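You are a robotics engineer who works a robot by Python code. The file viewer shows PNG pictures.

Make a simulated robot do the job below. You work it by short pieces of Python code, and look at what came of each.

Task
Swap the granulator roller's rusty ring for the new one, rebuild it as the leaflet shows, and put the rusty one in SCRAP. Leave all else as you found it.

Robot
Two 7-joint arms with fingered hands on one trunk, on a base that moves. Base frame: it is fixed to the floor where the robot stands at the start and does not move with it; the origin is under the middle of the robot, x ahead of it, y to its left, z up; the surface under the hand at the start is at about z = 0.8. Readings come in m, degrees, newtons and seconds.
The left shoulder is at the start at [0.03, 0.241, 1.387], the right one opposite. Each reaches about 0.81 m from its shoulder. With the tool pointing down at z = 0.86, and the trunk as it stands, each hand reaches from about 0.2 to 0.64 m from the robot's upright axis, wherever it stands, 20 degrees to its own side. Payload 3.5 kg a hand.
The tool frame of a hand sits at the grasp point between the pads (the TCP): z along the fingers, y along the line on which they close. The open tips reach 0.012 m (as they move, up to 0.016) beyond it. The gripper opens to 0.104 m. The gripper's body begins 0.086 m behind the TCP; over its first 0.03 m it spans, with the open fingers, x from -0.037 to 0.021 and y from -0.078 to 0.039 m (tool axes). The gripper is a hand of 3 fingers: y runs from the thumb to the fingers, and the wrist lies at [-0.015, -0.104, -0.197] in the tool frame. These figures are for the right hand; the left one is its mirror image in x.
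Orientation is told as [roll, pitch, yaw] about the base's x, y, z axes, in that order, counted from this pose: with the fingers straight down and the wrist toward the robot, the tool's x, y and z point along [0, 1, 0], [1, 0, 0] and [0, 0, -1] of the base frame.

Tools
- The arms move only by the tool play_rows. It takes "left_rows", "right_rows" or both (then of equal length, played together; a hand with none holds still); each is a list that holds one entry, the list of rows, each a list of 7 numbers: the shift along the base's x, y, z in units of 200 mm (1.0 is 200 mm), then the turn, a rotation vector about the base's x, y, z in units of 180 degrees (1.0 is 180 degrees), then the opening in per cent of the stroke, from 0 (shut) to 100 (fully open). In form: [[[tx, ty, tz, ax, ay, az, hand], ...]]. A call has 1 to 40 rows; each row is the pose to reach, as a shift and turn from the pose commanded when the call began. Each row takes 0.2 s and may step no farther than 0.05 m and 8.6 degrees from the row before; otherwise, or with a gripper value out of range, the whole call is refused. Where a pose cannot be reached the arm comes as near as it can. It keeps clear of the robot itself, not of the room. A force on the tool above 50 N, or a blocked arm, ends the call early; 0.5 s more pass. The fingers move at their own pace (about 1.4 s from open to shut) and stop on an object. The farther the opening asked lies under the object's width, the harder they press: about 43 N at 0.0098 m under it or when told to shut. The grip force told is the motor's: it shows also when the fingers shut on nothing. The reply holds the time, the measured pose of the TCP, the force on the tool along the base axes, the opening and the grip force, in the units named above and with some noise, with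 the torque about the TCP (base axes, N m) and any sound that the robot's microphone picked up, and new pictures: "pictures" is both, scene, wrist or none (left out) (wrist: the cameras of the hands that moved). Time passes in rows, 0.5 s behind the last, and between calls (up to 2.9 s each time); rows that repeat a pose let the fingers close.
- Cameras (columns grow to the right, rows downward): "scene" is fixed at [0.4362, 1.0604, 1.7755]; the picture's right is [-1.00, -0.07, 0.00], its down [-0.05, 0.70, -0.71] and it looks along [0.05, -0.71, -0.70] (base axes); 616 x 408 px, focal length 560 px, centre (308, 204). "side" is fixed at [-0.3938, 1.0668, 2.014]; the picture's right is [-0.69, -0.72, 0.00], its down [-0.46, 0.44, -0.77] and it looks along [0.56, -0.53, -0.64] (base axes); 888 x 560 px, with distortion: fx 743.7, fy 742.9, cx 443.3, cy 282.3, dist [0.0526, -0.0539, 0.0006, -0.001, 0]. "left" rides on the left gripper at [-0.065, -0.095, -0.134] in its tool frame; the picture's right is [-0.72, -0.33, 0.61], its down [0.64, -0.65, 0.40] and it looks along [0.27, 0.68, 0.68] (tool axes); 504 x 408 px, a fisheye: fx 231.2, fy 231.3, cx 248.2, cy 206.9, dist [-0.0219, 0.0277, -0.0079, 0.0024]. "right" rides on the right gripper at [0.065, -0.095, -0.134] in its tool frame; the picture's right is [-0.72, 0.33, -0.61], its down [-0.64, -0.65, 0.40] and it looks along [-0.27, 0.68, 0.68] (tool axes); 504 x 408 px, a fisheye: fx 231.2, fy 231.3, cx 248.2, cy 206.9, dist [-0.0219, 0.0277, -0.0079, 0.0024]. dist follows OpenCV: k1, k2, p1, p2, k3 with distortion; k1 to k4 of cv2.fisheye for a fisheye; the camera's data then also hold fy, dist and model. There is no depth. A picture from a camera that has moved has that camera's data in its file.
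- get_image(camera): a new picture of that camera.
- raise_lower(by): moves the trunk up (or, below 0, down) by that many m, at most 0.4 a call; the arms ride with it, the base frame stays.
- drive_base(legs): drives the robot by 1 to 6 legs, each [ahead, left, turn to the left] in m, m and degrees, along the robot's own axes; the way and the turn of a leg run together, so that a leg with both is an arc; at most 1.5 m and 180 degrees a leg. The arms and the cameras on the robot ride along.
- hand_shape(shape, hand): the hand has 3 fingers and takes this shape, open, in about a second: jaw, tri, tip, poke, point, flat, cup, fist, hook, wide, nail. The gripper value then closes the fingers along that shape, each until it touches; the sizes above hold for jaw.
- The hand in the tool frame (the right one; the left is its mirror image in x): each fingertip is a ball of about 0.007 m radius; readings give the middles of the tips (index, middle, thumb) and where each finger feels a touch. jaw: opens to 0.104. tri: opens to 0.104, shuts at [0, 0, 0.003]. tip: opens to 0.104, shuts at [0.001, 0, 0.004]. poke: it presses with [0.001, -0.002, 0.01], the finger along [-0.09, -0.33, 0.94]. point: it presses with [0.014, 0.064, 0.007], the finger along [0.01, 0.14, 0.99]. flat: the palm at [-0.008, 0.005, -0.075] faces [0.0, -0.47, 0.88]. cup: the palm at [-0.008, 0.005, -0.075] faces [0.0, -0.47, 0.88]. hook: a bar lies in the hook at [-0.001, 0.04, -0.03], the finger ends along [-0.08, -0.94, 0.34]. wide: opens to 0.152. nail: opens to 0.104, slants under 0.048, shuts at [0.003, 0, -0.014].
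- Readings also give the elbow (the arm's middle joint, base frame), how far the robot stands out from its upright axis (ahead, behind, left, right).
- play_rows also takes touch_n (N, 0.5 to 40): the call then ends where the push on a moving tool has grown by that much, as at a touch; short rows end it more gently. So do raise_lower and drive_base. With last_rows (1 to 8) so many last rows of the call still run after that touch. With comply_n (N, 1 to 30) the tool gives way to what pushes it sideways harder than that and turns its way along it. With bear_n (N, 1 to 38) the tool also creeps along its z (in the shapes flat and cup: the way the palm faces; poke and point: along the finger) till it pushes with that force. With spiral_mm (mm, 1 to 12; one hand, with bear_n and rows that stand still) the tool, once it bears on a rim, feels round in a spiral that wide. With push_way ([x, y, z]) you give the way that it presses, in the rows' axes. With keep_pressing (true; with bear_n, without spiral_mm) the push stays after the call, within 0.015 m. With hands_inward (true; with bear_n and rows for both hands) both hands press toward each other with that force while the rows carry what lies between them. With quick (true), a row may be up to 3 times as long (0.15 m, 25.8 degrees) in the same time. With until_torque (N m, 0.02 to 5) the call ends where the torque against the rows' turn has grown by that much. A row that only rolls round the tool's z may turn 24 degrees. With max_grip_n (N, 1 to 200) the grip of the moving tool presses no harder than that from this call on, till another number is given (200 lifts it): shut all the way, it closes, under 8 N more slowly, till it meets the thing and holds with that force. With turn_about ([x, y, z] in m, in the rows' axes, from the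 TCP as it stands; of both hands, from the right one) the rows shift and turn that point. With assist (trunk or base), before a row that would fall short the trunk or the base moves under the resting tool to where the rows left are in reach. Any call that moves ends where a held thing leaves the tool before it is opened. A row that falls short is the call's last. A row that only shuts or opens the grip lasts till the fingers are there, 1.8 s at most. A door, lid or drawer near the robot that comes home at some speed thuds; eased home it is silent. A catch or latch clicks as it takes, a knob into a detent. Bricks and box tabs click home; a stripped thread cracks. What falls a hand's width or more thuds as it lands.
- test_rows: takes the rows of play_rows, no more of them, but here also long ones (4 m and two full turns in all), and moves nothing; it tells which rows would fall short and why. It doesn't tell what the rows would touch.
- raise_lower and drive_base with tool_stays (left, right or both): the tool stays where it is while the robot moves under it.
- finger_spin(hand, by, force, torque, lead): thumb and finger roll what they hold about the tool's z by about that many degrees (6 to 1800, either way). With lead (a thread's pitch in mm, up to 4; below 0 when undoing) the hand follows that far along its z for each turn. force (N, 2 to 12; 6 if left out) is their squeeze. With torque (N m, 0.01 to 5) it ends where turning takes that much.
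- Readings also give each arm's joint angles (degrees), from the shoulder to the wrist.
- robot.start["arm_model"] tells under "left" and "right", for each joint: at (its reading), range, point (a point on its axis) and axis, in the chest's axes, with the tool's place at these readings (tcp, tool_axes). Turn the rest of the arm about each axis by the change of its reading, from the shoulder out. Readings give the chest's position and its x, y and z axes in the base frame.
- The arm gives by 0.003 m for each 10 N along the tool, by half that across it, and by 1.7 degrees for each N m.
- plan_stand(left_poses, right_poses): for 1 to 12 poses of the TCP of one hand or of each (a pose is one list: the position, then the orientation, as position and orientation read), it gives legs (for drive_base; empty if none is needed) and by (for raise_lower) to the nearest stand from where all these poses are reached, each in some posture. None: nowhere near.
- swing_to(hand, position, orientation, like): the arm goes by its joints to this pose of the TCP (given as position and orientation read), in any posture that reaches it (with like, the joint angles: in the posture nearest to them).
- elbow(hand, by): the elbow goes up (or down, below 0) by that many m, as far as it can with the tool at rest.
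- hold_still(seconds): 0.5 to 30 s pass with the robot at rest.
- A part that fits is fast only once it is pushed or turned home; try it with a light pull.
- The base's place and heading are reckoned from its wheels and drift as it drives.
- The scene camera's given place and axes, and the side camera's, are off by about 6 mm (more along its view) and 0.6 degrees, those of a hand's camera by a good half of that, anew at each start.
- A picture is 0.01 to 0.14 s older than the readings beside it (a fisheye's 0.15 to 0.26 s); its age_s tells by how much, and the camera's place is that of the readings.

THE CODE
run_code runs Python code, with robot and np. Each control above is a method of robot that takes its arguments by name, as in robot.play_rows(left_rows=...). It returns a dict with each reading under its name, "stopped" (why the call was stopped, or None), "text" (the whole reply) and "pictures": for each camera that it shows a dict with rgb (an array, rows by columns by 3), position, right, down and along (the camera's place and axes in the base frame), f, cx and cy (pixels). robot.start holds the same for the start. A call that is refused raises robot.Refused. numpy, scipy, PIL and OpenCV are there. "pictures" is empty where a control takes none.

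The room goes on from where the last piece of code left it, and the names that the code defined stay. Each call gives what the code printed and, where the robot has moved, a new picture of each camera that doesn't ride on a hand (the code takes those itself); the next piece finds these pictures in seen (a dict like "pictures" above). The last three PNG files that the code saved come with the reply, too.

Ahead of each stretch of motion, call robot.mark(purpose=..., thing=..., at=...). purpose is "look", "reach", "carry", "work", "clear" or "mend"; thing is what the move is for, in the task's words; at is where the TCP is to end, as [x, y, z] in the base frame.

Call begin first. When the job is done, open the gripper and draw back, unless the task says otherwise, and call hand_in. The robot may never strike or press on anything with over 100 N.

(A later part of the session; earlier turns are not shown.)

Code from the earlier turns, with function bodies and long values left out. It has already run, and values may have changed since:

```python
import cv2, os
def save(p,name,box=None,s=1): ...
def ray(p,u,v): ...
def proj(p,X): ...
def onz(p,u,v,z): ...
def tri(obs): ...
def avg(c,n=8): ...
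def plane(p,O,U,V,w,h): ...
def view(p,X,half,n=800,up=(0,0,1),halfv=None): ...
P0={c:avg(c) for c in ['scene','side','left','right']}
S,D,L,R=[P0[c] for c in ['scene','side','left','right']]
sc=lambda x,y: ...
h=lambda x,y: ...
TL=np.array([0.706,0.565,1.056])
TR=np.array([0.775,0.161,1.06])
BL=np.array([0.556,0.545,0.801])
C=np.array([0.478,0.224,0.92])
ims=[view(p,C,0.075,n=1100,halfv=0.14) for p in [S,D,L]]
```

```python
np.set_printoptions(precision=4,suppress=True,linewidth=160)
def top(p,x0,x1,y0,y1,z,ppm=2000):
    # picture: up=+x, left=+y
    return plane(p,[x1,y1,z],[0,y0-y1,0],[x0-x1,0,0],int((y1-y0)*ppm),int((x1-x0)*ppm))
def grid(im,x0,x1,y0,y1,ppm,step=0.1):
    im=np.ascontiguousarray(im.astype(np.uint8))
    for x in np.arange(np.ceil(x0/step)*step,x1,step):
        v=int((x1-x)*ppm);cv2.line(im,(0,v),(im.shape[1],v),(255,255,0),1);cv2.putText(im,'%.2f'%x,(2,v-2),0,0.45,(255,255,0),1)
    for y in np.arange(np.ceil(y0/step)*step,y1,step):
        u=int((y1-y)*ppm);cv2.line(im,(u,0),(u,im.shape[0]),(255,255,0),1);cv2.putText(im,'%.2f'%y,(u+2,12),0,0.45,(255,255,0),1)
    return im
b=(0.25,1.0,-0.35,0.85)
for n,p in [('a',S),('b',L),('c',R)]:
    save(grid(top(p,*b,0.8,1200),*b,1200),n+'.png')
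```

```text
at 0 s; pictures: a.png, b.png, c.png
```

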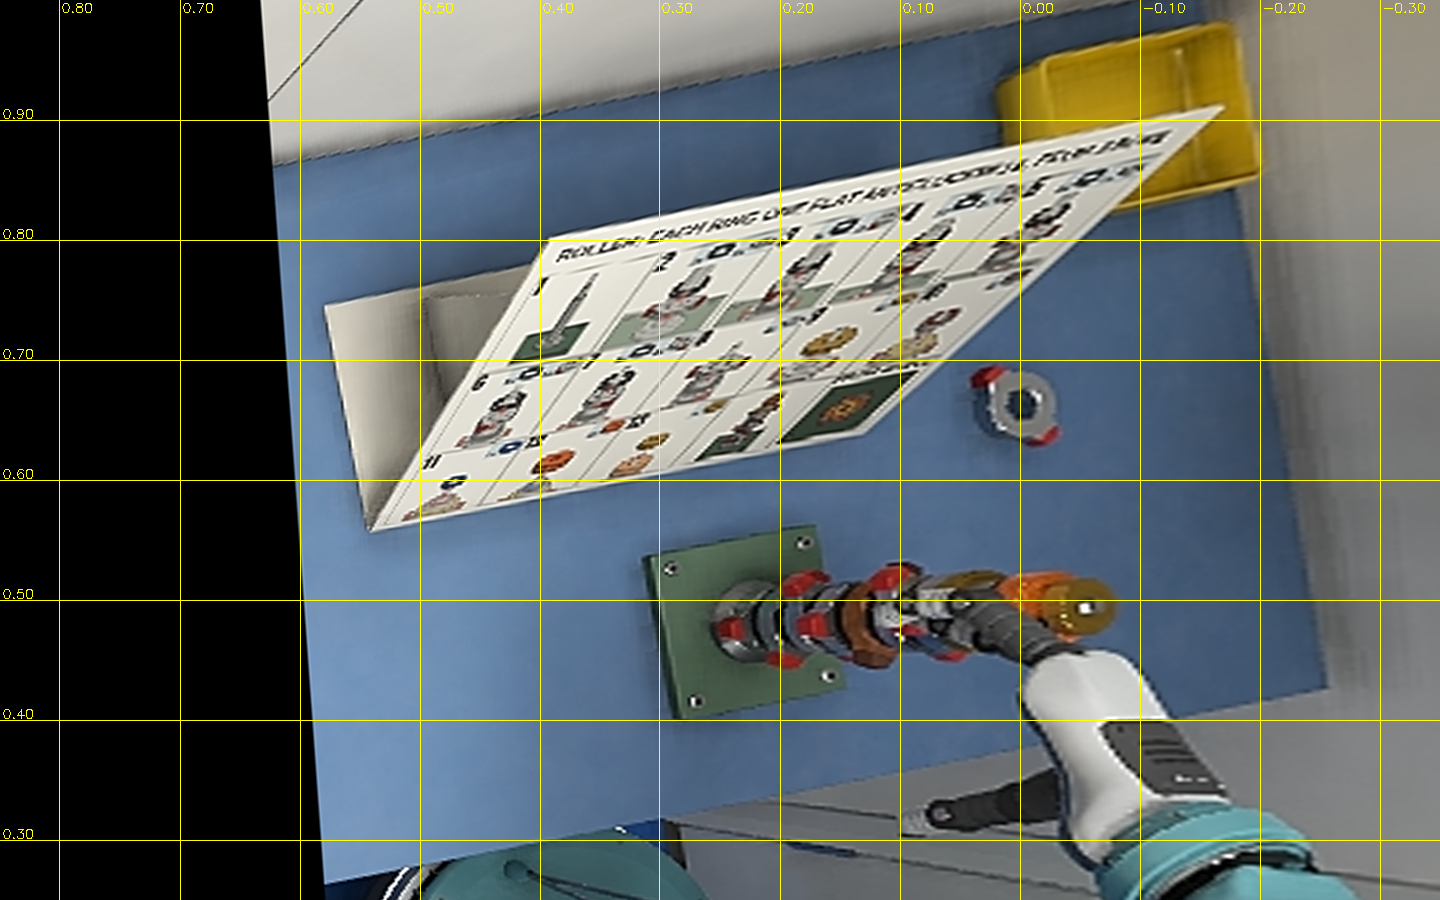

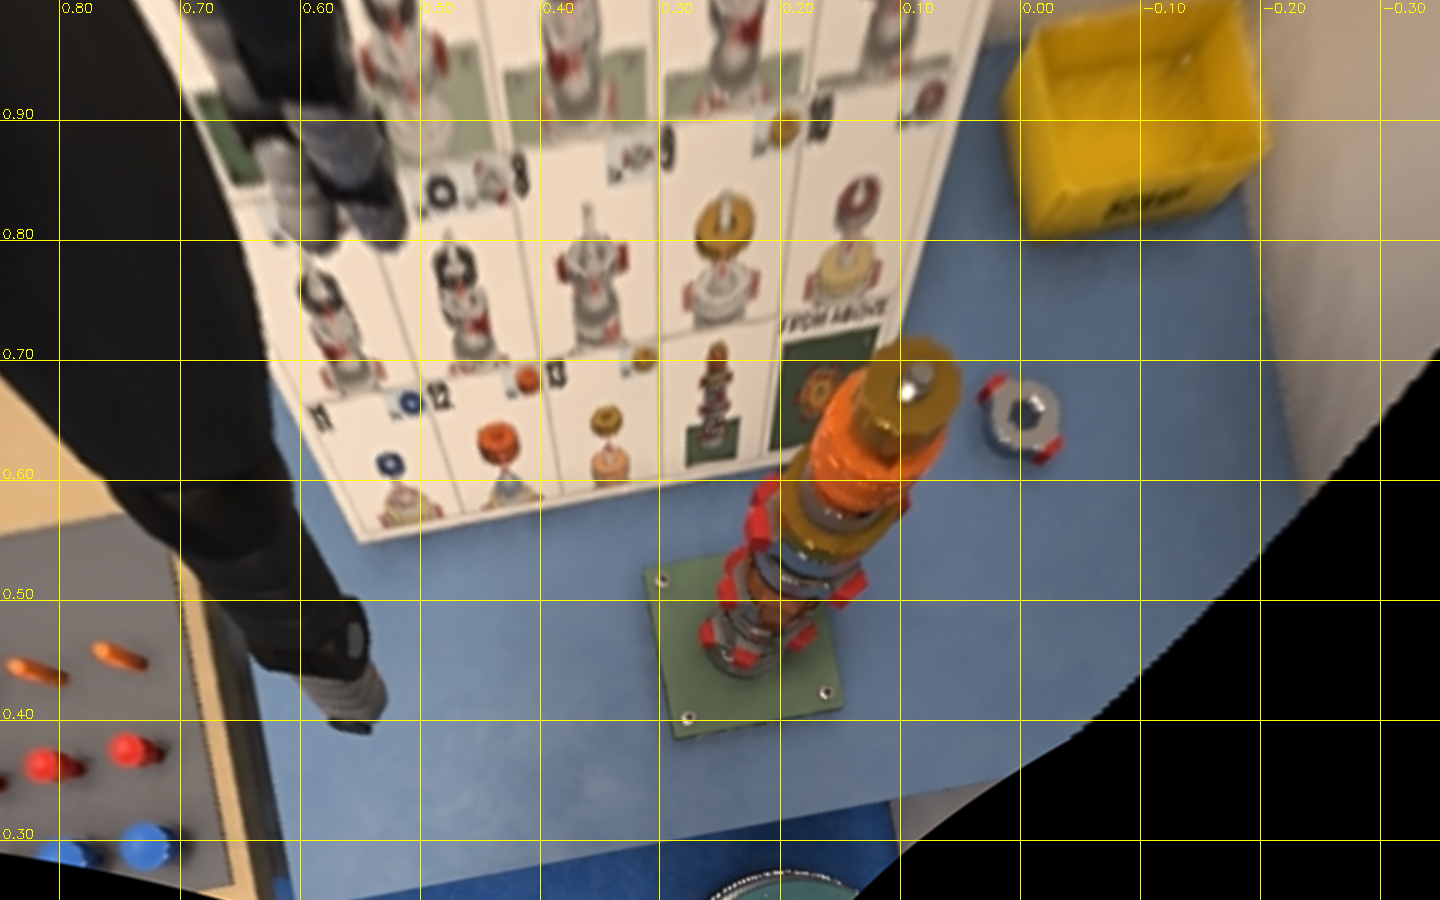

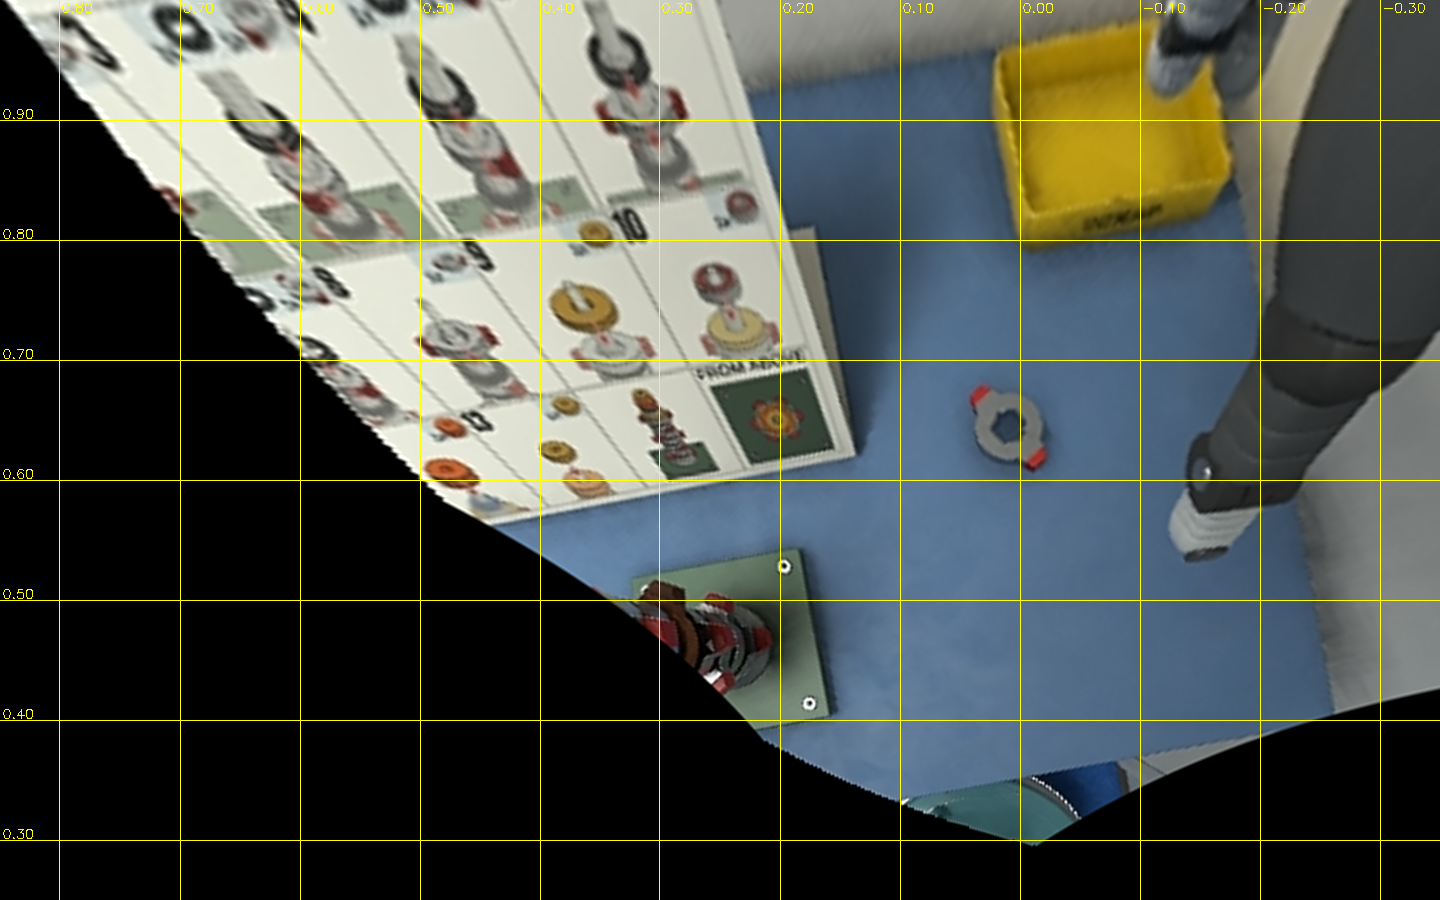

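```python
from scipy.spatial.transform import Rotation as Ro, Slerp
R0=np.array([[0,1,0],[1,0,0],[0,0,-1.]]).T
def Rm(rpy): return Ro.from_euler('xyz',rpy,degrees=True).as_matrix()@R0
def rpy(M): return Ro.from_matrix(M@R0.T).as_euler('xyz',degrees=True)
r=robot.get_image(camera='scene');print(r['text']);print(r.keys())
# wall foot
for u,v in [(396,278),(440,273),(560,263),(612,259)]: print('wall foot',onz(S,u,v,0.0))
for name,hand,pose in [('nut','left',[0.468,0.233,1.05,0,0,0]),('bin R','right',[0.86,-0.07,0.83,0,0,10]),('bin R2','right',[0.85,-0.07,0.84,0,-30,10]),('bin L','left',[0.85,-0.07,0.84,-25,0,-30]),
   ('new L','left',[0.645,0.007,0.81,-25,0,-40]),('new R','right',[0.645,0.007,0.81,25,0,-40]),('new R2','right',[0.645,0.007,0.81,25,0,110]),('rusty R','right',[0.468,0.233,0.92,25,0,60]),('rusty L','left',[0.468,0.233,0.92,-25,0,60]),('rusty L2','left',[0.468,0.233,0.92,-25,0,-90])]:
    try:
        q=robot.plan_stand(**{hand+'_poses':[pose]});print(name,q['text'] if isinstance(q,dict) else q)
    except Exception as e: print(name,'ERR',e)
```

```text
taken
dict_keys(['stopped', 'text', 'taken', 'pictures'])
wall foot [ 0.1862 -0.3482  0.    ]
wall foot [ 0.0088 -0.3863  0.    ]
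wall foot [-0.4848 -0.4738  0.    ]
wall foot [-0.7032 -0.5108 -0.    ]
nut legs: []
by: 0.0
bin R legs: [[0.15, 0.0, 0.0], [0.0, 0.0, 15.0]]
by: -0.3
bin R2 legs: [[0.075, 0.0, 0.0]]
by: -0.4
bin L legs: [[0.15, 0.0, 0.0], [0.0, 0.0, -30.0]]
by: -0.3
new L legs: [[0.075, 0.0, 0.0]]
by: -0.3
new R legs: []
by: -0.4
new R2 legs: [[0.075, 0.0, 0.0], [0.0, 0.0, 30.0]]
by: -0.4
rusty R legs: [[0.075, 0.075, 0.0]]
by: -0.2
rusty L legs: []
by: 0.0
rusty L2 legs: [[0.075, 0.0, 0.0]]
by: -0.2
at 0 s; pictures: scene, side
```

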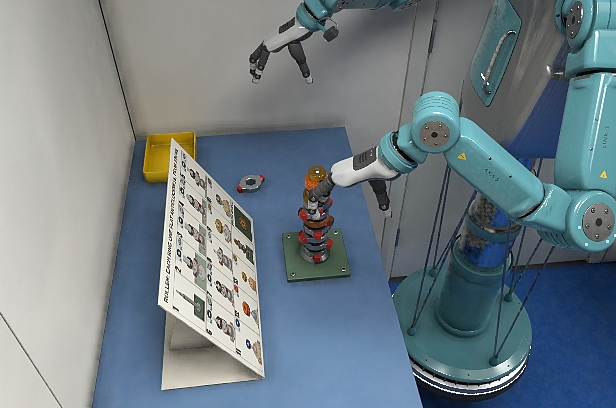

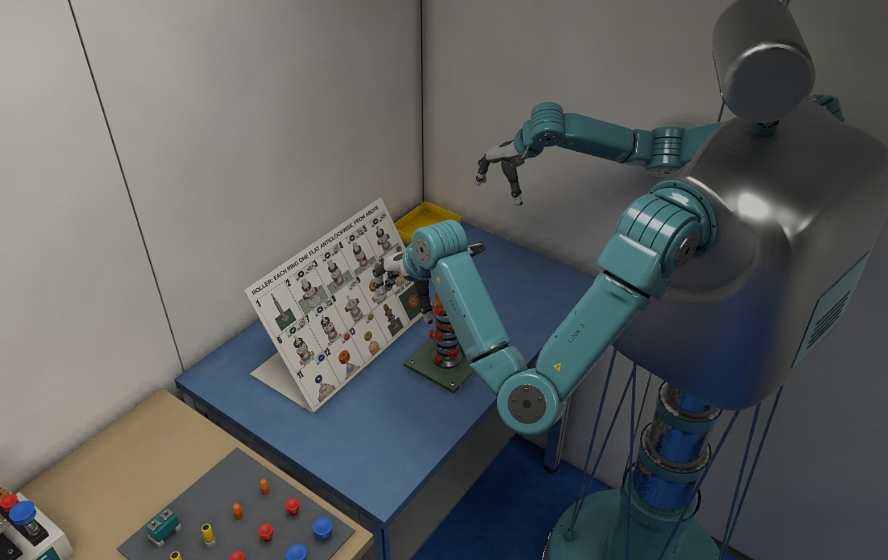

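```python
from scipy.optimize import least_squares
AM=robot.start['arm_model']
def rod(a,t):
    K=np.array([[0,-a[2],a[1]],[a[2],0,-a[0]],[-a[1],a[0],0]]);return np.eye(3)+np.sin(t)*K+(1-np.cos(t))*K@K
def fk(hand,q):
    m=AM[hand];Rr=np.eye(3);t=np.zeros(3);pts=[]
    for i in range(7):
        a=np.array(m['axis'][i]);a=a/np.linalg.norm(a);p=np.array(m['point'][i]);pts.append(Rr@p+t)
        Q=rod(a,np.radians(q[i]-m['at'][i]));t=t+Rr@(p-Q@p);Rr=Rr@Q
    return Rr@np.array(m['tcp'])+t,Rr@np.array(m['tool_axes']).T,np.array(pts)
CH0=np.array(robot.start['chest position']);CA0=np.array(robot.start['chest axes']).T
def chest(stand):
    x,y,hd,dz=stand;Z=Ro.from_euler('z',hd,degrees=True).as_matrix()
    return Z@CH0+[x,y,dz],Z@CA0
def ik(hand,pos,M,ch,q0,w=0.02):
    rg=np.array(AM[hand]['range']);mid=rg.mean(1);hw=(rg[:,1]-rg[:,0])/2
    c,A=ch;p=A.T@(np.array(pos)-c);Mt=A.T@M
    def f(q):
        a,B,_=fk(hand,q)
        return np.r_[(a-p)*100,Ro.from_matrix(B@Mt.T).as_rotvec()*20,w*((q-mid)/hw)**3*5,w*0.3*(q-q0)/100]
    s=least_squares(f,np.clip(q0,rg[:,0]+.1,rg[:,1]-.1),bounds=(rg[:,0],rg[:,1]),max_nfev=60,x_scale=50)
    a,B,pts=fk(hand,s.x)
    return s.x,np.linalg.norm(a-p),np.degrees(Ro.from_matrix(B@Mt.T).magnitude()),np.min(np.minimum(s.x-rg[:,0],rg[:,1]-s.x)),A@pts[3]+c
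def wall(p): return (p[1]-(-0.348+0.184*(p[0]-0.186)))*0.9835
for hd in ['left','right']:
    a,B,pts=fk(hd,AM[hd]['at']);print(CA0@a+CH0,CA0@pts[3]+CH0,np.linalg.norm(pts[3]-pts[1]),np.linalg.norm(pts[5]-pts[3]))
AX=[0.468,0.233]
tests=[('left','nut',AX+[1.08],[0,0,-10]),('left','r7',AX+[0.97],[-25,0,0]),('left','r6',AX+[0.945],[-25,0,-45]),('left','r6up',AX+[1.08],[-25,0,-45]),
('left','tab1',[0.47,0.38,0.81],[0,0,-10]),('left','tab2',[0.36,0.52,0.81],[0,0,-10]),('left','tab3',[0.37,0.40,0.81],[-25,0,-20]),
('left','new',[0.645,0.007,0.806],[-25,0,-49]),('left','r5a',AX+[0.925],[-25,0,50]),('left','r5aup',AX+[1.08],[-25,0,50]),('left','r5b',AX+[0.925],[-25,0,-85]),('left','r5bup',AX+[1.08],[-25,0,-85]),
('right','r5',AX+[0.925],[25,0,70]),('right','r5up',AX+[1.08],[25,0,70]),('right','r5 95',AX+[0.925],[25,0,95]),('right','r5up95',AX+[1.08],[25,0,95]),('right','new-49',[0.645,0.007,0.806],[25,0,-49]),('right','new-24',[0.645,0.007,0.806],[25,0,-24]),('right','bin',[0.85,-0.07,0.825],[0,-20,0])]
for stand in [(0.08,0.2,10,0),(0.1,0.1,0,-0.1),(0.1,0.05,0,-0.15)]:
    print(stand)
    for hd,n,p,o in tests:
        q,e,er,mg,el=ik(hd,p,Rm(o),chest(stand),np.array(AM[hd]['at']))
        print('  ',hd,n,np.round(q),'err %.3f %.1f margin %.0f'%(e,er,mg),np.round(el,2),'wall %.2f'%wall(el))
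```

```text
[0.3989 0.4032 1.1193] [0.0589 0.4477 1.1683] 0.30297093920044543 0.2798971418217771
[ 0.5539 -0.0079  1.1115] [ 0.2886 -0.2379  1.2302] 0.3030024752374145 0.27988020651700257
(0.08, 0.2, 10, 0)
   left nut [ 67.  16. -88. 114.  30. -86.  76.] err 0.000 0.0 margin 29 [0.32 0.54 1.26] wall 0.85
   left r7 [ 22.  18. -56. 105.  12. -60.  60.] err 0.000 0.0 margin 39 [0.17 0.53 1.12] wall 0.87
   left r6 [ 38.  17. -61.  79.  69. -52.  -8.] err 0.000 0.0 margin 40 [0.24 0.54 1.16] wall 0.86
   left r6up [ 53.  24. -65.  98.  73. -60.  13.] err 0.000 0.0 margin 46 [0.28 0.58 1.22] wall 0.90
   left tab1 [ 11.  15. -40.  78.   5. -41.  22.] err 0.000 0.0 margin 38 [0.13 0.52 1.1 ] wall 0.86
   left tab2 [-15.  19.  -5.  93.  30. -40. -21.] err 0.000 0.0 margin 42 [-0.    0.53  1.11] wall 0.90
   left tab3 [ -3.  23. -22.  81.  63. -43. -29.] err 0.000 0.0 margin 46 [0.05 0.55 1.1 ] wall 0.91
   left new [ 49. -23. -90.  18. 105. -14. -35.] err 0.141 19.4 margin 0 [0.28 0.33 1.21] wall 0.65
   left r5a [ 11.  -2. -57.  90. -34. -81. 108.] err 0.000 0.0 margin 21 [0.14 0.42 1.09] wall 0.77
   left r5aup [  13.  -10.  -52.  113.  -36. -102.   85.] err 0.000 0.0 margin 13 [0.16 0.38 1.1 ] wall 0.72
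   left r5b [ 54.  -5. -69.  29.  96. -75. -67.] err 0.000 0.0 margin 18 [0.32 0.43 1.22] wall 0.74
   left r5bup [ 66.  10. -74.  67. 105. -77. -38.] err 0.000 0.0 margin 33 [0.33 0.52 1.27] wall 0.82
   right r5 [  75.   27. -122.   89.  -90.   12. -172.] err 0.011 8.0 margin 0 [ 0.43 -0.1   1.29] wall 0.20
   right r5up [  71.   39.  -87.  104.  -90.   45. -172.] err 0.006 3.5 margin 0 [ 0.41 -0.15  1.3 ] wall 0.15
   right r5 95 [  81.    8. -147.   61. -164.  -42.  -96.] err 0.003 5.8 margin 0 [ 0.44 -0.01  1.31] wall 0.29
   right r5up95 [  88.   32. -107.  108.  -90.   39. -172.] err 0.031 20.0 margin 0 [ 0.44 -0.12  1.36] wall 0.18
   right new-49 [  57.   23. -125.   54. -164.   45.  -11.] err 0.000 0.0 margin 0 [ 0.39 -0.08  1.21] wall 0.22
   right new-24 [  18.   -0.   20.   52. -164.   26. -171.] err 0.002 1.5 margin 0 [ 0.26 -0.02  1.11] wall 0.31
   right bin [  48.   14.  -18.   11. -164.   -1. -170.] err 0.093 1.9 margin 0 [ 0.39 -0.05  1.2 ] wall 0.25
(0.1, 0.1, 0, -0.1)
   left nut [ 70.  46. -70. 141.  47. -97.  75.] err 0.000 0.0 margin 3 [0.35 0.54 1.21] wall 0.84
   left r7 [ 14.  46. -36. 135.  27. -69.  66.] err 0.000 0.0 margin 9 [0.2  0.55 1.08] wall 0.88
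   left r6 [ 23.  44. -34. 111.  74. -65.   0.] err 0.000 0.0 margin 33 [0.24 0.54 1.08] wall 0.86
   left r6up [ 40.  48. -32. 121.  84. -77.  16.] err 0.000 0.0 margin 23 [0.28 0.55 1.13] wall 0.87
   left tab1 [ -9.  36. -15. 111.  20. -53.  17.] err 0.000 0.0 margin 33 [0.11 0.51 1.04] wall 0.86
   left tab2 [-29.  16.  31. 111.  49. -59. -37.] err 0.000 0.0 margin 33 [0.   0.44 1.03] wall 0.81
   left tab3 [-27.  32.  11. 105.  74. -57. -28.] err 0.000 0.0 margin 39 [0.03 0.5  1.05] wall 0.87
   left new [ 56. -14. -55.  11.  90. -39. -44.] err 0.030 7.1 margin 9 [0.37 0.24 1.13] wall 0.55
   left r5a [ -7.   4. -31. 129. -34. -89.  81.] err 0.000 0.0 margin 15 [0.11 0.35 0.99] wall 0.70
   left r5aup [  99.   32. -106.  144.   51. -108.  168.] err 0.000 0.0 margin 0 [0.4  0.48 1.31] wall 0.78
   left r5b [ 48.  37. -60.  85. 100. -78. -43.] err 0.000 0.0 margin 37 [0.33 0.5  1.12] wall 0.81
   left r5bup [ 68.  44. -64.  97. 114. -82. -27.] err 0.000 0.0 margin 33 [0.35 0.53 1.21] wall 0.83
   right r5 [  72.    7.  -99.   81.  -90.   37. -172.] err 0.008 4.9 margin 0 [ 0.41 -0.15  1.18] wall 0.15
   right r5up [  77.    9.  -77.   86.  -86.   60. -171.] err 0.000 0.0 margin 1 [ 0.42 -0.16  1.22] wall 0.14
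   right r5 95 [  84.    3. -113.   87.  -90.   30. -172.] err 0.032 21.5 margin 0 [ 0.43 -0.13  1.24] wall 0.17
   right r5up95 [  77.    5.  -75.   89.  -90.   68. -172.] err 0.031 17.7 margin 0 [ 0.42 -0.14  1.22] wall 0.16
   right new-49 [  68.   10. -119.   69. -154.   63.  -24.] err 0.000 0.0 margin 10 [ 0.4  -0.17  1.16] wall 0.14
   right new-24 [  72.   18. -125.   73. -164.   42.  -34.] err 0.000 0.0 margin 0 [ 0.4  -0.21  1.17] wall 0.10
   right bin [  64.   -0. -125.   11. -164.   10.  -71.] err 0.054 2.6 margin 0 [ 0.39 -0.11  1.14] wall 0.19
(0.1, 0.05, 0, -0.15)
   left nut [ 77.  57. -63. 142.  61. -93.  69.] err 0.000 0.0 margin 2 [0.31 0.53 1.2 ] wall 0.84
   left r7 [ 10.  53. -20. 140.  42. -71.  61.] err 0.000 0.0 margin 4 [0.18 0.53 1.06] wall 0.86
   left r6 [ 22.  49. -24. 114.  83. -72.  -2.] err 0.000 0.0 margin 30 [0.23 0.51 1.05] wall 0.84
   left r6up [ 47.  58. -31. 119.  98. -77.  12.] err 0.000 0.0 margin 25 [0.27 0.54 1.13] wall 0.86
   left tab1 [-13.  38.  -1. 117.  32. -59.   8.] err 0.000 0.0 margin 27 [0.1  0.48 1.  ] wall 0.83
   left tab2 [-27.  21.  41. 112.  56. -69. -38.] err 0.000 0.0 margin 32 [0.02 0.42 0.99] wall 0.78
   left tab3 [-27.  33.  24. 108.  78. -68. -29.] err 0.000 0.0 margin 36 [0.03 0.46 1.01] wall 0.83
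   left new [ 61.  -9. -54.  11.  92. -51. -45.] err 0.008 2.1 margin 9 [0.39 0.22 1.1 ] wall 0.52
   left r5a [ -6.   4. -21. 140. -27. -96.  69.] err 0.000 0.0 margin 4 [0.12 0.3  0.94] wall 0.65
   left r5aup [  97.   45.  -90.  144.   60. -111.  151.] err 0.012 3.4 margin 0 [0.36 0.48 1.26] wall 0.79
   left r5b [ 52.  45. -57.  90. 106. -83. -43.] err 0.000 0.0 margin 32 [0.31 0.49 1.1 ] wall 0.80
   left r5bup [ 68.  48. -54.  96. 117. -93. -27.] err 0.000 0.0 margin 22 [0.34 0.5  1.17] wall 0.81
   right r5 [  72.   -0.  -90.   74.  -90.   45. -172.] err 0.005 3.1 margin 0 [ 0.41 -0.16  1.14] wall 0.14
   right r5up [  84.   -1.  -77.   77.  -82.   61. -169.] err 0.000 0.0 margin 3 [ 0.43 -0.16  1.2 ] wall 0.14
   right r5 95 [  81.   -2. -100.   82.  -90.   42. -172.] err 0.033 20.8 margin 0 [ 0.42 -0.15  1.18] wall 0.15
   right r5up95 [  79.   -4.  -68.   80.  -90.   73. -172.] err 0.032 16.8 margin 0 [ 0.42 -0.14  1.18] wall 0.16
   right new-49 [  74.    5. -118.   73. -147.   70.  -26.] err 0.000 0.0 margin 17 [ 0.41 -0.19  1.13] wall 0.11
   right new-24 [  69.   18. -109.   79. -160.   53.  -49.] err 0.000 0.0 margin 4 [ 0.4  -0.26  1.12] wall 0.05
   right bin [  66.   -4.  -92.   11. -163.   15. -104.] err 0.037 2.8 margin 1 [ 0.4  -0.14  1.11] wall 0.17
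at 0 s; pictures: none, as the robot has not moved
```

```python
qn=np.array([25,20,-35,90,20,-55,20.])
tests=[('left','nut',AX+[1.08],[0,0,-10]),('left','r7',AX+[0.97],[-25,0,0]),('left','r6',AX+[0.945],[-25,0,-45]),('left','r6up',AX+[1.08],[-25,0,-45]),
('left','tab1',[0.47,0.38,0.81],[0,0,-10]),('left','tab2',[0.36,0.52,0.81],[0,0,-10]),('left','r5b',AX+[0.925],[-25,0,-85]),
('right','r5',AX+[0.925],[25,0,70]),('right','r5up',AX+[1.08],[25,0,70]),('right','r5 90',AX+[0.925],[25,0,90]),('right','r5up90',AX+[1.08],[25,0,90]),('right','new-49',[0.645,0.007,0.806],[25,0,-49]),('right','new-29',[0.645,0.007,0.806],[25,0,-29]),('right','new110',[0.645,0.007,0.806],[25,0,110]),('right','bin',[0.85,-0.07,0.825],[0,-25,0])]
for stand in [(0.08,0.17,0,-0.05),(0.1,0.15,0,-0.1),(0.1,0.2,-10,-0.05)]:
    print(stand)
    for hd,n,p,o in tests:
        q,e,er,mg,el=ik(hd,p,Rm(o),chest(stand),qn)
        print('  ',hd,n,np.round(q),'err %.3f %.1f margin %.0f'%(e,er,mg),np.round(el,2),'wall %.2f'%wall(el))
save(S,'a.png',box=(330,0,616,408),s=3)
save(D,'b.png',box=(480,60,888,560),s=2.4)
```

```text
(0.08, 0.17, 0, -0.05)
   left nut [  56.   28.  -68.  129.   30. -102.   69.] err 0.000 0.0 margin 13 [0.34 0.53 1.19] wall 0.83
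   left r7 [ 15.  29. -43. 122.  14. -69.  63.] err 0.000 0.0 margin 22 [0.19 0.54 1.08] wall 0.87
   left r6 [ 29.  32. -46. 100.  66. -59.   2.] err 0.000 0.0 margin 44 [0.25 0.55 1.11] wall 0.88
   left r6up [ 41.  36. -43. 114.  71. -72.  18.] err 0.000 0.0 margin 30 [0.29 0.57 1.16] wall 0.89
   left tab1 [ 11.  39. -49.  99.   6. -47.  48.] err 0.000 0.0 margin 45 [0.17 0.59 1.1 ] wall 0.92
   left tab2 [ -7.  68. -49. 108. -11. -27.  77.] err 0.000 0.0 margin 36 [0.11 0.68 1.2 ] wall 1.03
   left r5b [ 51.  23. -67.  69.  98. -72. -47.] err 0.000 0.0 margin 43 [0.33 0.51 1.16] wall 0.81
   right r5 [ 47.  10. -64.  70.  81. -60. -22.] err 0.000 0.0 margin 33 [ 0.33 -0.1   1.13] wall 0.22
   right r5up [ 63.  17. -67.  88.  88. -67.  -1.] err 0.000 0.0 margin 40 [ 0.38 -0.13  1.21] wall 0.18
   right r5 90 [ 56.   1. -72.  49.  97. -70. -48.] err 0.000 0.0 margin 24 [ 0.36 -0.05  1.17] wall 0.26
   right r5up90 [ 71.  10. -73.  72. 105. -75. -27.] err 0.000 0.0 margin 33 [ 0.39 -0.09  1.24] wall 0.21
   right new-49 [ 26.   3. -29.  55. -25. -48.  99.] err 0.000 0.0 margin 26 [ 0.26 -0.07  1.07] wall 0.26
   right new-29 [ 28.  12. -37.  57.  -1. -36.  77.] err 0.000 0.0 margin 35 [ 0.26 -0.12  1.08] wall 0.21
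   right new110 [  60.    4.  -68.   11.   93.  -72. -104.] err 0.078 23.9 margin 9 [ 0.37 -0.06  1.19] wall 0.24
   right bin [ 52.  -1.  14.  11. -35.   2.  21.] err 0.094 1.9 margin 9 [ 0.36 -0.07  1.17] wall 0.24
(0.1, 0.15, 0, -0.1)
   left nut [ 76.  35. -77. 137.  46. -99.  83.] err 0.000 0.0 margin 7 [0.39 0.54 1.22] wall 0.84
   left r7 [ 13.  32. -37. 134.  18. -78.  62.] err 0.000 0.0 margin 10 [0.21 0.53 1.03] wall 0.86
   left r6 [ 26.  37. -39. 112.  66. -66.   7.] err 0.000 0.0 margin 32 [0.26 0.56 1.07] wall 0.88
   left r6up [ 43.  39. -36. 121.  76. -79.  23.] err 0.000 0.0 margin 23 [0.31 0.57 1.12] wall 0.88
   left tab1 [  9.  49. -47. 113.  10. -53.  50.] err 0.000 0.0 margin 31 [0.18 0.6  1.08] wall 0.94
   left tab2 [ -5.  82. -56. 118. -19. -29.  93.] err 0.000 0.0 margin 26 [0.14 0.69 1.22] wall 1.03
   left r5b [ 51.  32. -64.  84.  99. -74. -38.] err 0.000 0.0 margin 41 [0.34 0.53 1.12] wall 0.83
   right r5 [ 52.  13. -69.  81.  80. -60.  -9.] err 0.000 0.0 margin 36 [ 0.37 -0.13  1.1 ] wall 0.18
   right r5up [ 73.  17. -73.  94.  93. -64.   8.] err 0.000 0.0 margin 40 [ 0.41 -0.15  1.2 ] wall 0.15
   right r5 90 [ 59.   5. -74.  64.  97. -69. -35.] err 0.000 0.0 margin 28 [ 0.39 -0.09  1.13] wall 0.22
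   right r5up90 [ 76.   9. -73.  78. 107. -74. -19.] err 0.000 0.0 margin 32 [ 0.42 -0.11  1.21] wall 0.19
   right new-49 [ 23.   7. -35.  74. -19. -62.  98.] err 0.000 0.0 margin 30 [ 0.26 -0.11  1.02] wall 0.22
   right new-29 [ 21.  12. -30.  76.  -3. -50.  72.] err 0.000 0.0 margin 35 [ 0.25 -0.14  1.01] wall 0.19
   right new110 [  64.    2.  -68.   11.   95.  -79. -101.] err 0.059 18.5 margin 9 [ 0.4  -0.08  1.16] wall 0.23
   right bin [ 55.   0.  -8.  11. -57.  -2.  65.] err 0.050 1.4 margin 9 [ 0.39 -0.09  1.13] wall 0.22
(0.1, 0.2, -10, -0.05)
   left nut [  70.   35.  -84.  138.   36. -103.   94.] err 0.000 0.0 margin 6 [0.44 0.53 1.24] wall 0.82
   left r7 [  6.  33. -41. 131.   4. -73.  73.] err 0.000 0.0 margin 13 [0.24 0.57 1.08] wall 0.89
   left r6 [ 16.  39. -39. 113.  56. -56.  14.] err 0.000 0.0 margin 31 [0.28 0.59 1.11] wall 0.91
   left r6up [ 27.  39. -29. 127.  63. -77.  27.] err 0.000 0.0 margin 17 [0.33 0.59 1.13] wall 0.89
   left tab1 [  2.  46. -49. 109.  -5. -52.  66.] err 0.000 0.0 margin 35 [0.22 0.63 1.11] wall 0.95
   left tab2 [-11.  74. -62. 114. -36. -41. 110.] err 0.000 0.0 margin 30 [0.21 0.71 1.23] wall 1.04
   left r5b [ 40.  35. -59.  87.  91. -67. -35.] err 0.000 0.0 margin 48 [0.37 0.55 1.14] wall 0.85
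   right r5 [ 51.   5. -73.  66.  88. -60. -28.] err 0.000 0.0 margin 28 [ 0.32 -0.08  1.15] wall 0.24
   right r5up [ 68.  11. -74.  85.  95. -65.  -7.] err 0.000 0.0 margin 34 [ 0.36 -0.12  1.22] wall 0.19
   right r5 90 [ 57.  -7. -76.  43.  99. -74. -54.] err 0.000 0.0 margin 16 [ 0.34 -0.02  1.18] wall 0.29
   right r5up90 [ 73.   2. -77.  68. 108. -77. -33.] err 0.000 0.0 margin 25 [ 0.37 -0.08  1.24] wall 0.23
   right new-49 [ 29.  -3. -31.  48. -24. -42.  94.] err 0.000 0.0 margin 20 [ 0.25 -0.04  1.08] wall 0.29
   right new-29 [ 32.   5. -37.  49.   3. -31.  65.] err 0.000 0.0 margin 28 [ 0.25 -0.08  1.09] wall 0.25
   right new110 [  61.   -3.  -66.   11.   86.  -71. -106.] err 0.088 26.6 margin 9 [ 0.35 -0.05  1.19] wall 0.27
   right bin [53. -5. -8. 11.  2.  1.  0.] err 0.113 2.9 margin 9 [ 0.34 -0.06  1.17] wall 0.26
at 0 s; pictures: a.png, b.png
```

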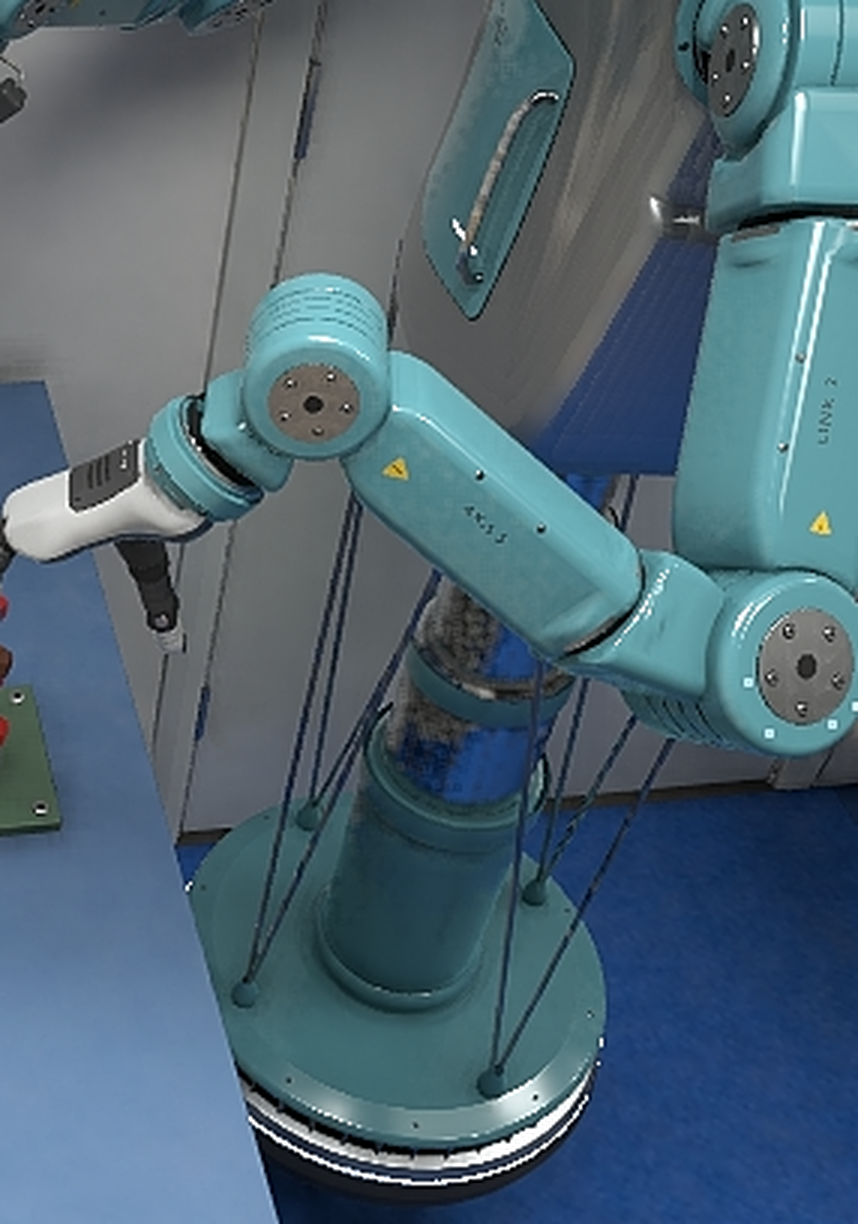

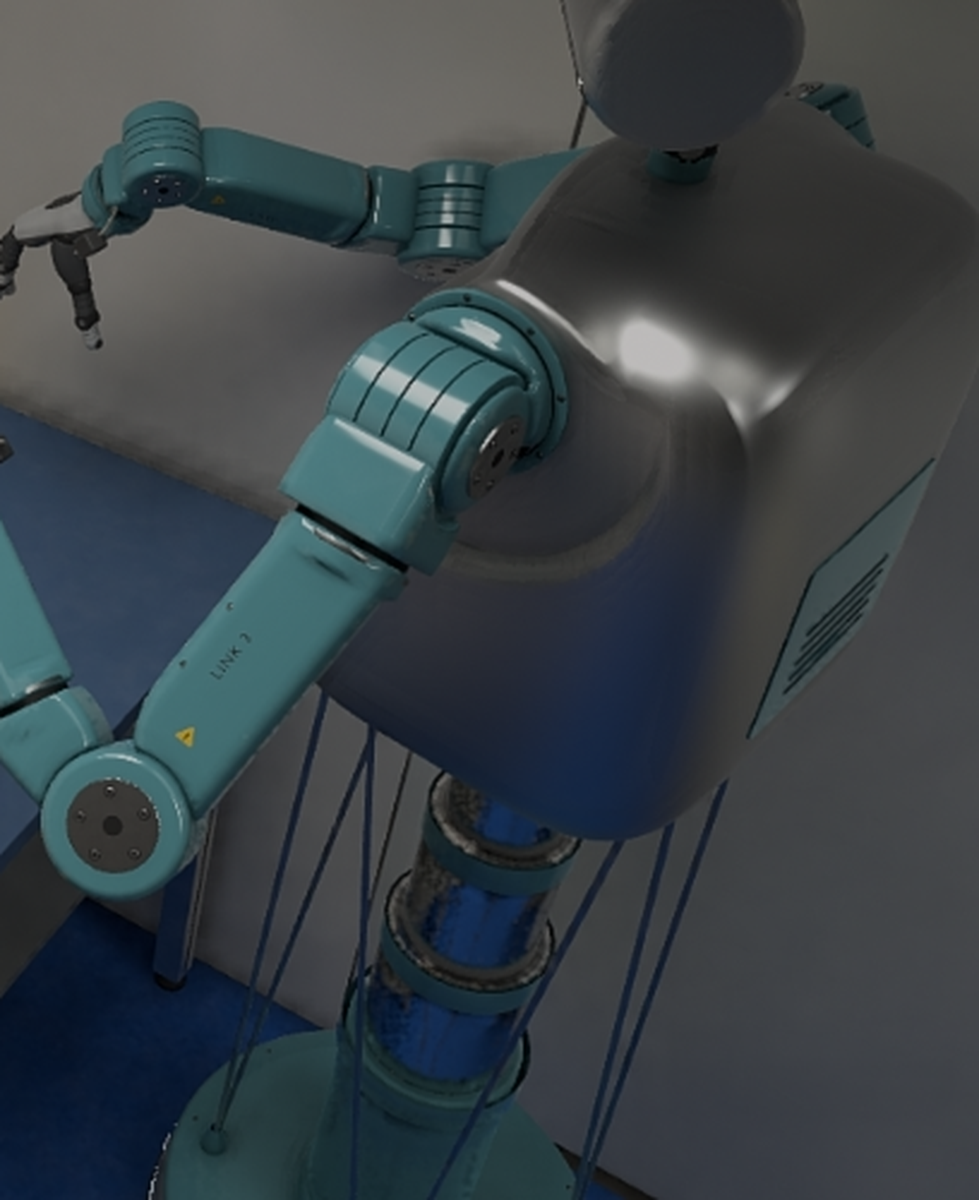

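```python
st=(0.10,0.16,0,0)
for hd,n,p,o in tests+[('right','park',[0.52,-0.02,1.02],[0,0,60]),('right','park2',[0.50,-0.02,1.05],[15,0,65])]:
    q,e,er,mg,el=ik(hd,p,Rm(o),chest(st),qn)
    print('  ',hd,n,np.round(q),'err %.3f %.1f margin %.0f'%(e,er,mg),np.round(el,2),'wall %.2f'%wall(el))
c,A=chest(st);q0=np.array(AM['right']['at'])
for s in np.linspace(0,1,11):
    a,B,pts=fk('right',q0+(q-q0)*s);print(round(s,1),A@a+c,A@pts[5]+c,A@pts[3]+c,'wall %.2f %.2f'%(wall(A@a+c),wall(A@pts[3]+c)))
```

```text
left nut [ 44.  30. -67. 131.  19. -98.  66.] err 0.000 0.0 margin 13 [0.32 0.53 1.19] wall 0.84
   left r7 [ 11.  33. -48. 119.   9. -58.  67.] err 0.000 0.0 margin 25 [0.19 0.55 1.13] wall 0.88
   left r6 [ 21.  32. -44.  96.  64. -55.  -6.] err 0.000 0.0 margin 48 [0.24 0.54 1.14] wall 0.87
   left r6up [ 31.  37. -40. 115.  67. -70.  13.] err 0.000 0.0 margin 29 [0.27 0.57 1.18] wall 0.88
   left tab1 [  7.  37. -49.  90.   0. -39.  50.] err 0.000 0.0 margin 54 [0.17 0.57 1.14] wall 0.90
   left tab2 [-10.  61. -49.  96. -23. -21.  84.] err 0.000 0.0 margin 48 [0.12 0.66 1.22] wall 1.00
   left r5b [ 44.  23. -65.  66.  95. -70. -52.] err 0.000 0.0 margin 45 [0.33 0.49 1.18] wall 0.80
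   right r5 [ 41.   7. -63.  64.  78. -57. -27.] err 0.000 0.0 margin 30 [ 0.33 -0.09  1.16] wall 0.23
   right r5up [ 58.  17. -71.  89.  84. -62.  -2.] err 0.000 0.0 margin 40 [ 0.38 -0.14  1.23] wall 0.17
   right r5 90 [ 51.  -3. -71.  41.  95. -67. -54.] err 0.000 0.0 margin 20 [ 0.36 -0.04  1.2 ] wall 0.27
   right r5up90 [ 64.   9. -73.  73.  99. -72. -28.] err 0.000 0.0 margin 32 [ 0.4  -0.1   1.25] wall 0.21
   right new-49 [ 28.   1. -36.  41. -30. -40. 114.] err 0.000 0.0 margin 24 [ 0.28 -0.07  1.13] wall 0.26
   right new-29 [ 27.   8. -38.  44. -11. -26.  86.] err 0.000 0.0 margin 31 [ 0.28 -0.1   1.13] wall 0.22
   right new110 [  55.    3.  -60.   11.   85.  -67. -106.] err 0.084 24.8 margin 9 [ 0.38 -0.07  1.22] wall 0.24
   right bin [ 48.  -2.  21.  11. -30.   4.   9.] err 0.108 1.5 margin 9 [ 0.37 -0.08  1.2 ] wall 0.23
   right park [ 38.  51. -53. 107.  69. -55. -18.] err 0.000 0.0 margin 37 [ 0.27 -0.3   1.23] wall 0.03
   right park2 [ 45.  51. -56. 100.  93. -63. -28.] err 0.000 0.0 margin 44 [ 0.28 -0.3   1.25] wall 0.03
0.0 [0.6539 0.1521 1.1115] [0.5496 0.1371 1.3089] [ 0.3886 -0.0779  1.2302] wall 0.41 0.23
0.1 [0.613  0.2196 1.1115] [0.555  0.1076 1.2963] [ 0.3846 -0.1028  1.2253] wall 0.48 0.21
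0.2 [0.578  0.2638 1.1616] [0.5581 0.078  1.2847] [ 0.3789 -0.1276  1.2218] wall 0.53 0.18
0.3 [0.5754 0.2689 1.2393] [0.5591 0.0485 1.2741] [ 0.3716 -0.1521  1.2197] wall 0.54 0.16
0.4 [0.6131 0.2319 1.3069] [0.558  0.0192 1.2648] [ 0.3627 -0.176   1.2191] wall 0.49 0.14
0.5 [0.6754 0.1642 1.3296] [ 0.5549 -0.0097  1.2567] [ 0.3524 -0.1993  1.22  ] wall 0.42 0.12
0.6 [0.7307 0.0868 1.2931] [ 0.55   -0.0379  1.2499] [ 0.3408 -0.2218  1.2226] wall 0.33 0.10
0.7 [0.7466 0.0221 1.2108] [ 0.5435 -0.0655  1.2444] [ 0.3281 -0.2434  1.2267] wall 0.26 0.08
0.8 [ 0.7061 -0.0154  1.1178] [ 0.5354 -0.0922  1.2404] [ 0.3145 -0.2638  1.2326] wall 0.23 0.06
0.9 [ 0.6152 -0.0251  1.0549] [ 0.5259 -0.1179  1.2378] [ 0.3   -0.283  1.24 ] wall 0.24 0.04
1.0 [ 0.5  -0.02  1.05] [ 0.5152 -0.1424  1.2366] [ 0.2848 -0.3008  1.2491] wall 0.27 0.03
at 0 s; pictures: none, as the robot has not moved
```

```python
LAST={}
def show(r,hands=('left','right')):
    LAST.clear();LAST.update(r)
    print('t',r.get('time'),'stopped:',r['stopped'])
    for hd in hands:
        if hd+'_position' in r:
            print(hd,'pos',r[hd+'_position'],'ori',r[hd+'_orientation'],'F',r[hd+'_wrist_force'],'T',r[hd+'_wrist_torque'],'w',r[hd+'_gripper_width'],'gf',r[hd+'_finger_force'])
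            print('   q',r[hd+'_joint angles'],'elbow',r[hd+'_elbow'],'tips',r[hd+'_fingertips'])
    known=('left_position','left_orientation','left_wrist_','left_gripper_width','left_finger_force','left_shape','left_fingertips','left_joint','left_elbow','right_position','right_orientation','right_wrist_','right_gripper_width','right_finger_force','right_shape','right_fingertips','right_joint','right_elbow','time','trunk travel','stands out','chest axes','robot x')
    for l in r['text'].split('\n'):
        if not l.startswith(known): print('  |',l)
robot.mark(purpose='reach',thing='granulator roller',at=[0.499,0.623,1.119])
r=robot.drive_base(legs=[[0.10,0.22,0]])
show(r);print(r['robot x, y, heading'],r['stands out'])
```

```text
t 2.1 stopped: None
left pos [0.502, 0.6214, 1.118] ori [-0.1, 0.1, 0.0] F [0.1, 0.0, 0.9] T [0.0, 0.02, 0.0] w 0.1037 gf 0.1
   q [2.1, 41.7, 17.6, 123.3, 43.6, -89.5, 10.1] elbow [0.1631, 0.6642, 1.1681] tips [[-0.0063, 0.0576, 0.003], [0.0118, 0.0595, 0.0039], [0.0001, -0.059, 0.0016]]
right pos [0.6563, 0.2103, 1.1115] ori [0.0, 0.0, -0.1] F [0.0, 0.3, -0.6] T [0.01, -0.01, -0.01] w 0.1035 gf 0.1
   q [57.2, 4.0, -54.7, 80.8, -162.7, 88.7, -127.5] elbow [0.3943, -0.0191, 1.2306] tips [[0.0059, 0.0578, 0.0024], [-0.0116, 0.0586, 0.0039], [0.0003, -0.0591, 0.0021]]
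  | chest position: [0.1119, 0.2185, 1.3878]
[0.1021, 0.2195, 0.1] [0.631, 0.24, 0.518, 0.308]
at 2 s; pictures: scene, side
```

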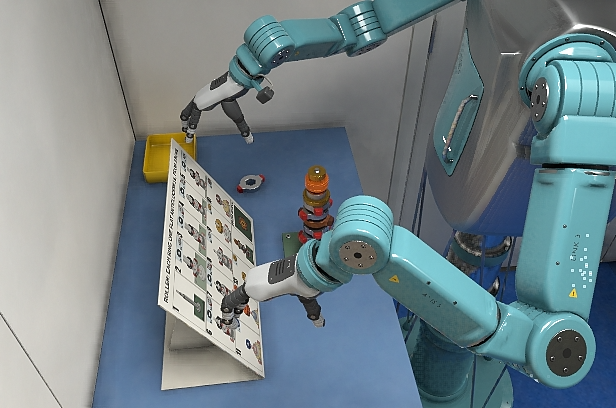

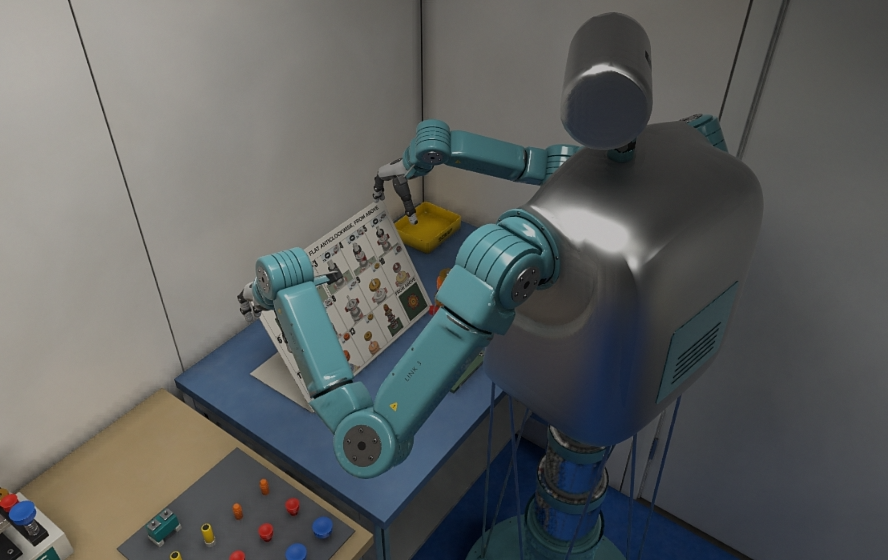

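```python
P1={c:avg(c) for c in ['scene','side','left','right']}
save(plane(P1['right'],TL,TR-TL,BL-TL,1400,1020),'r.png')
save(plane(P1['left'],TL,TR-TL,BL-TL,1400,1020),'l.png')
save(np.hstack([view(P1['scene'],[0.478,0.233,0.93],0.075,n=1100,halfv=0.14),cv2.resize(P1['right']['rgb'],None,fx=1100/408,fy=1100/408,interpolation=cv2.INTER_CUBIC).clip(0,255)]),'a.png')
```

```text
at 2 s; pictures: r.png, l.png, a.png
```

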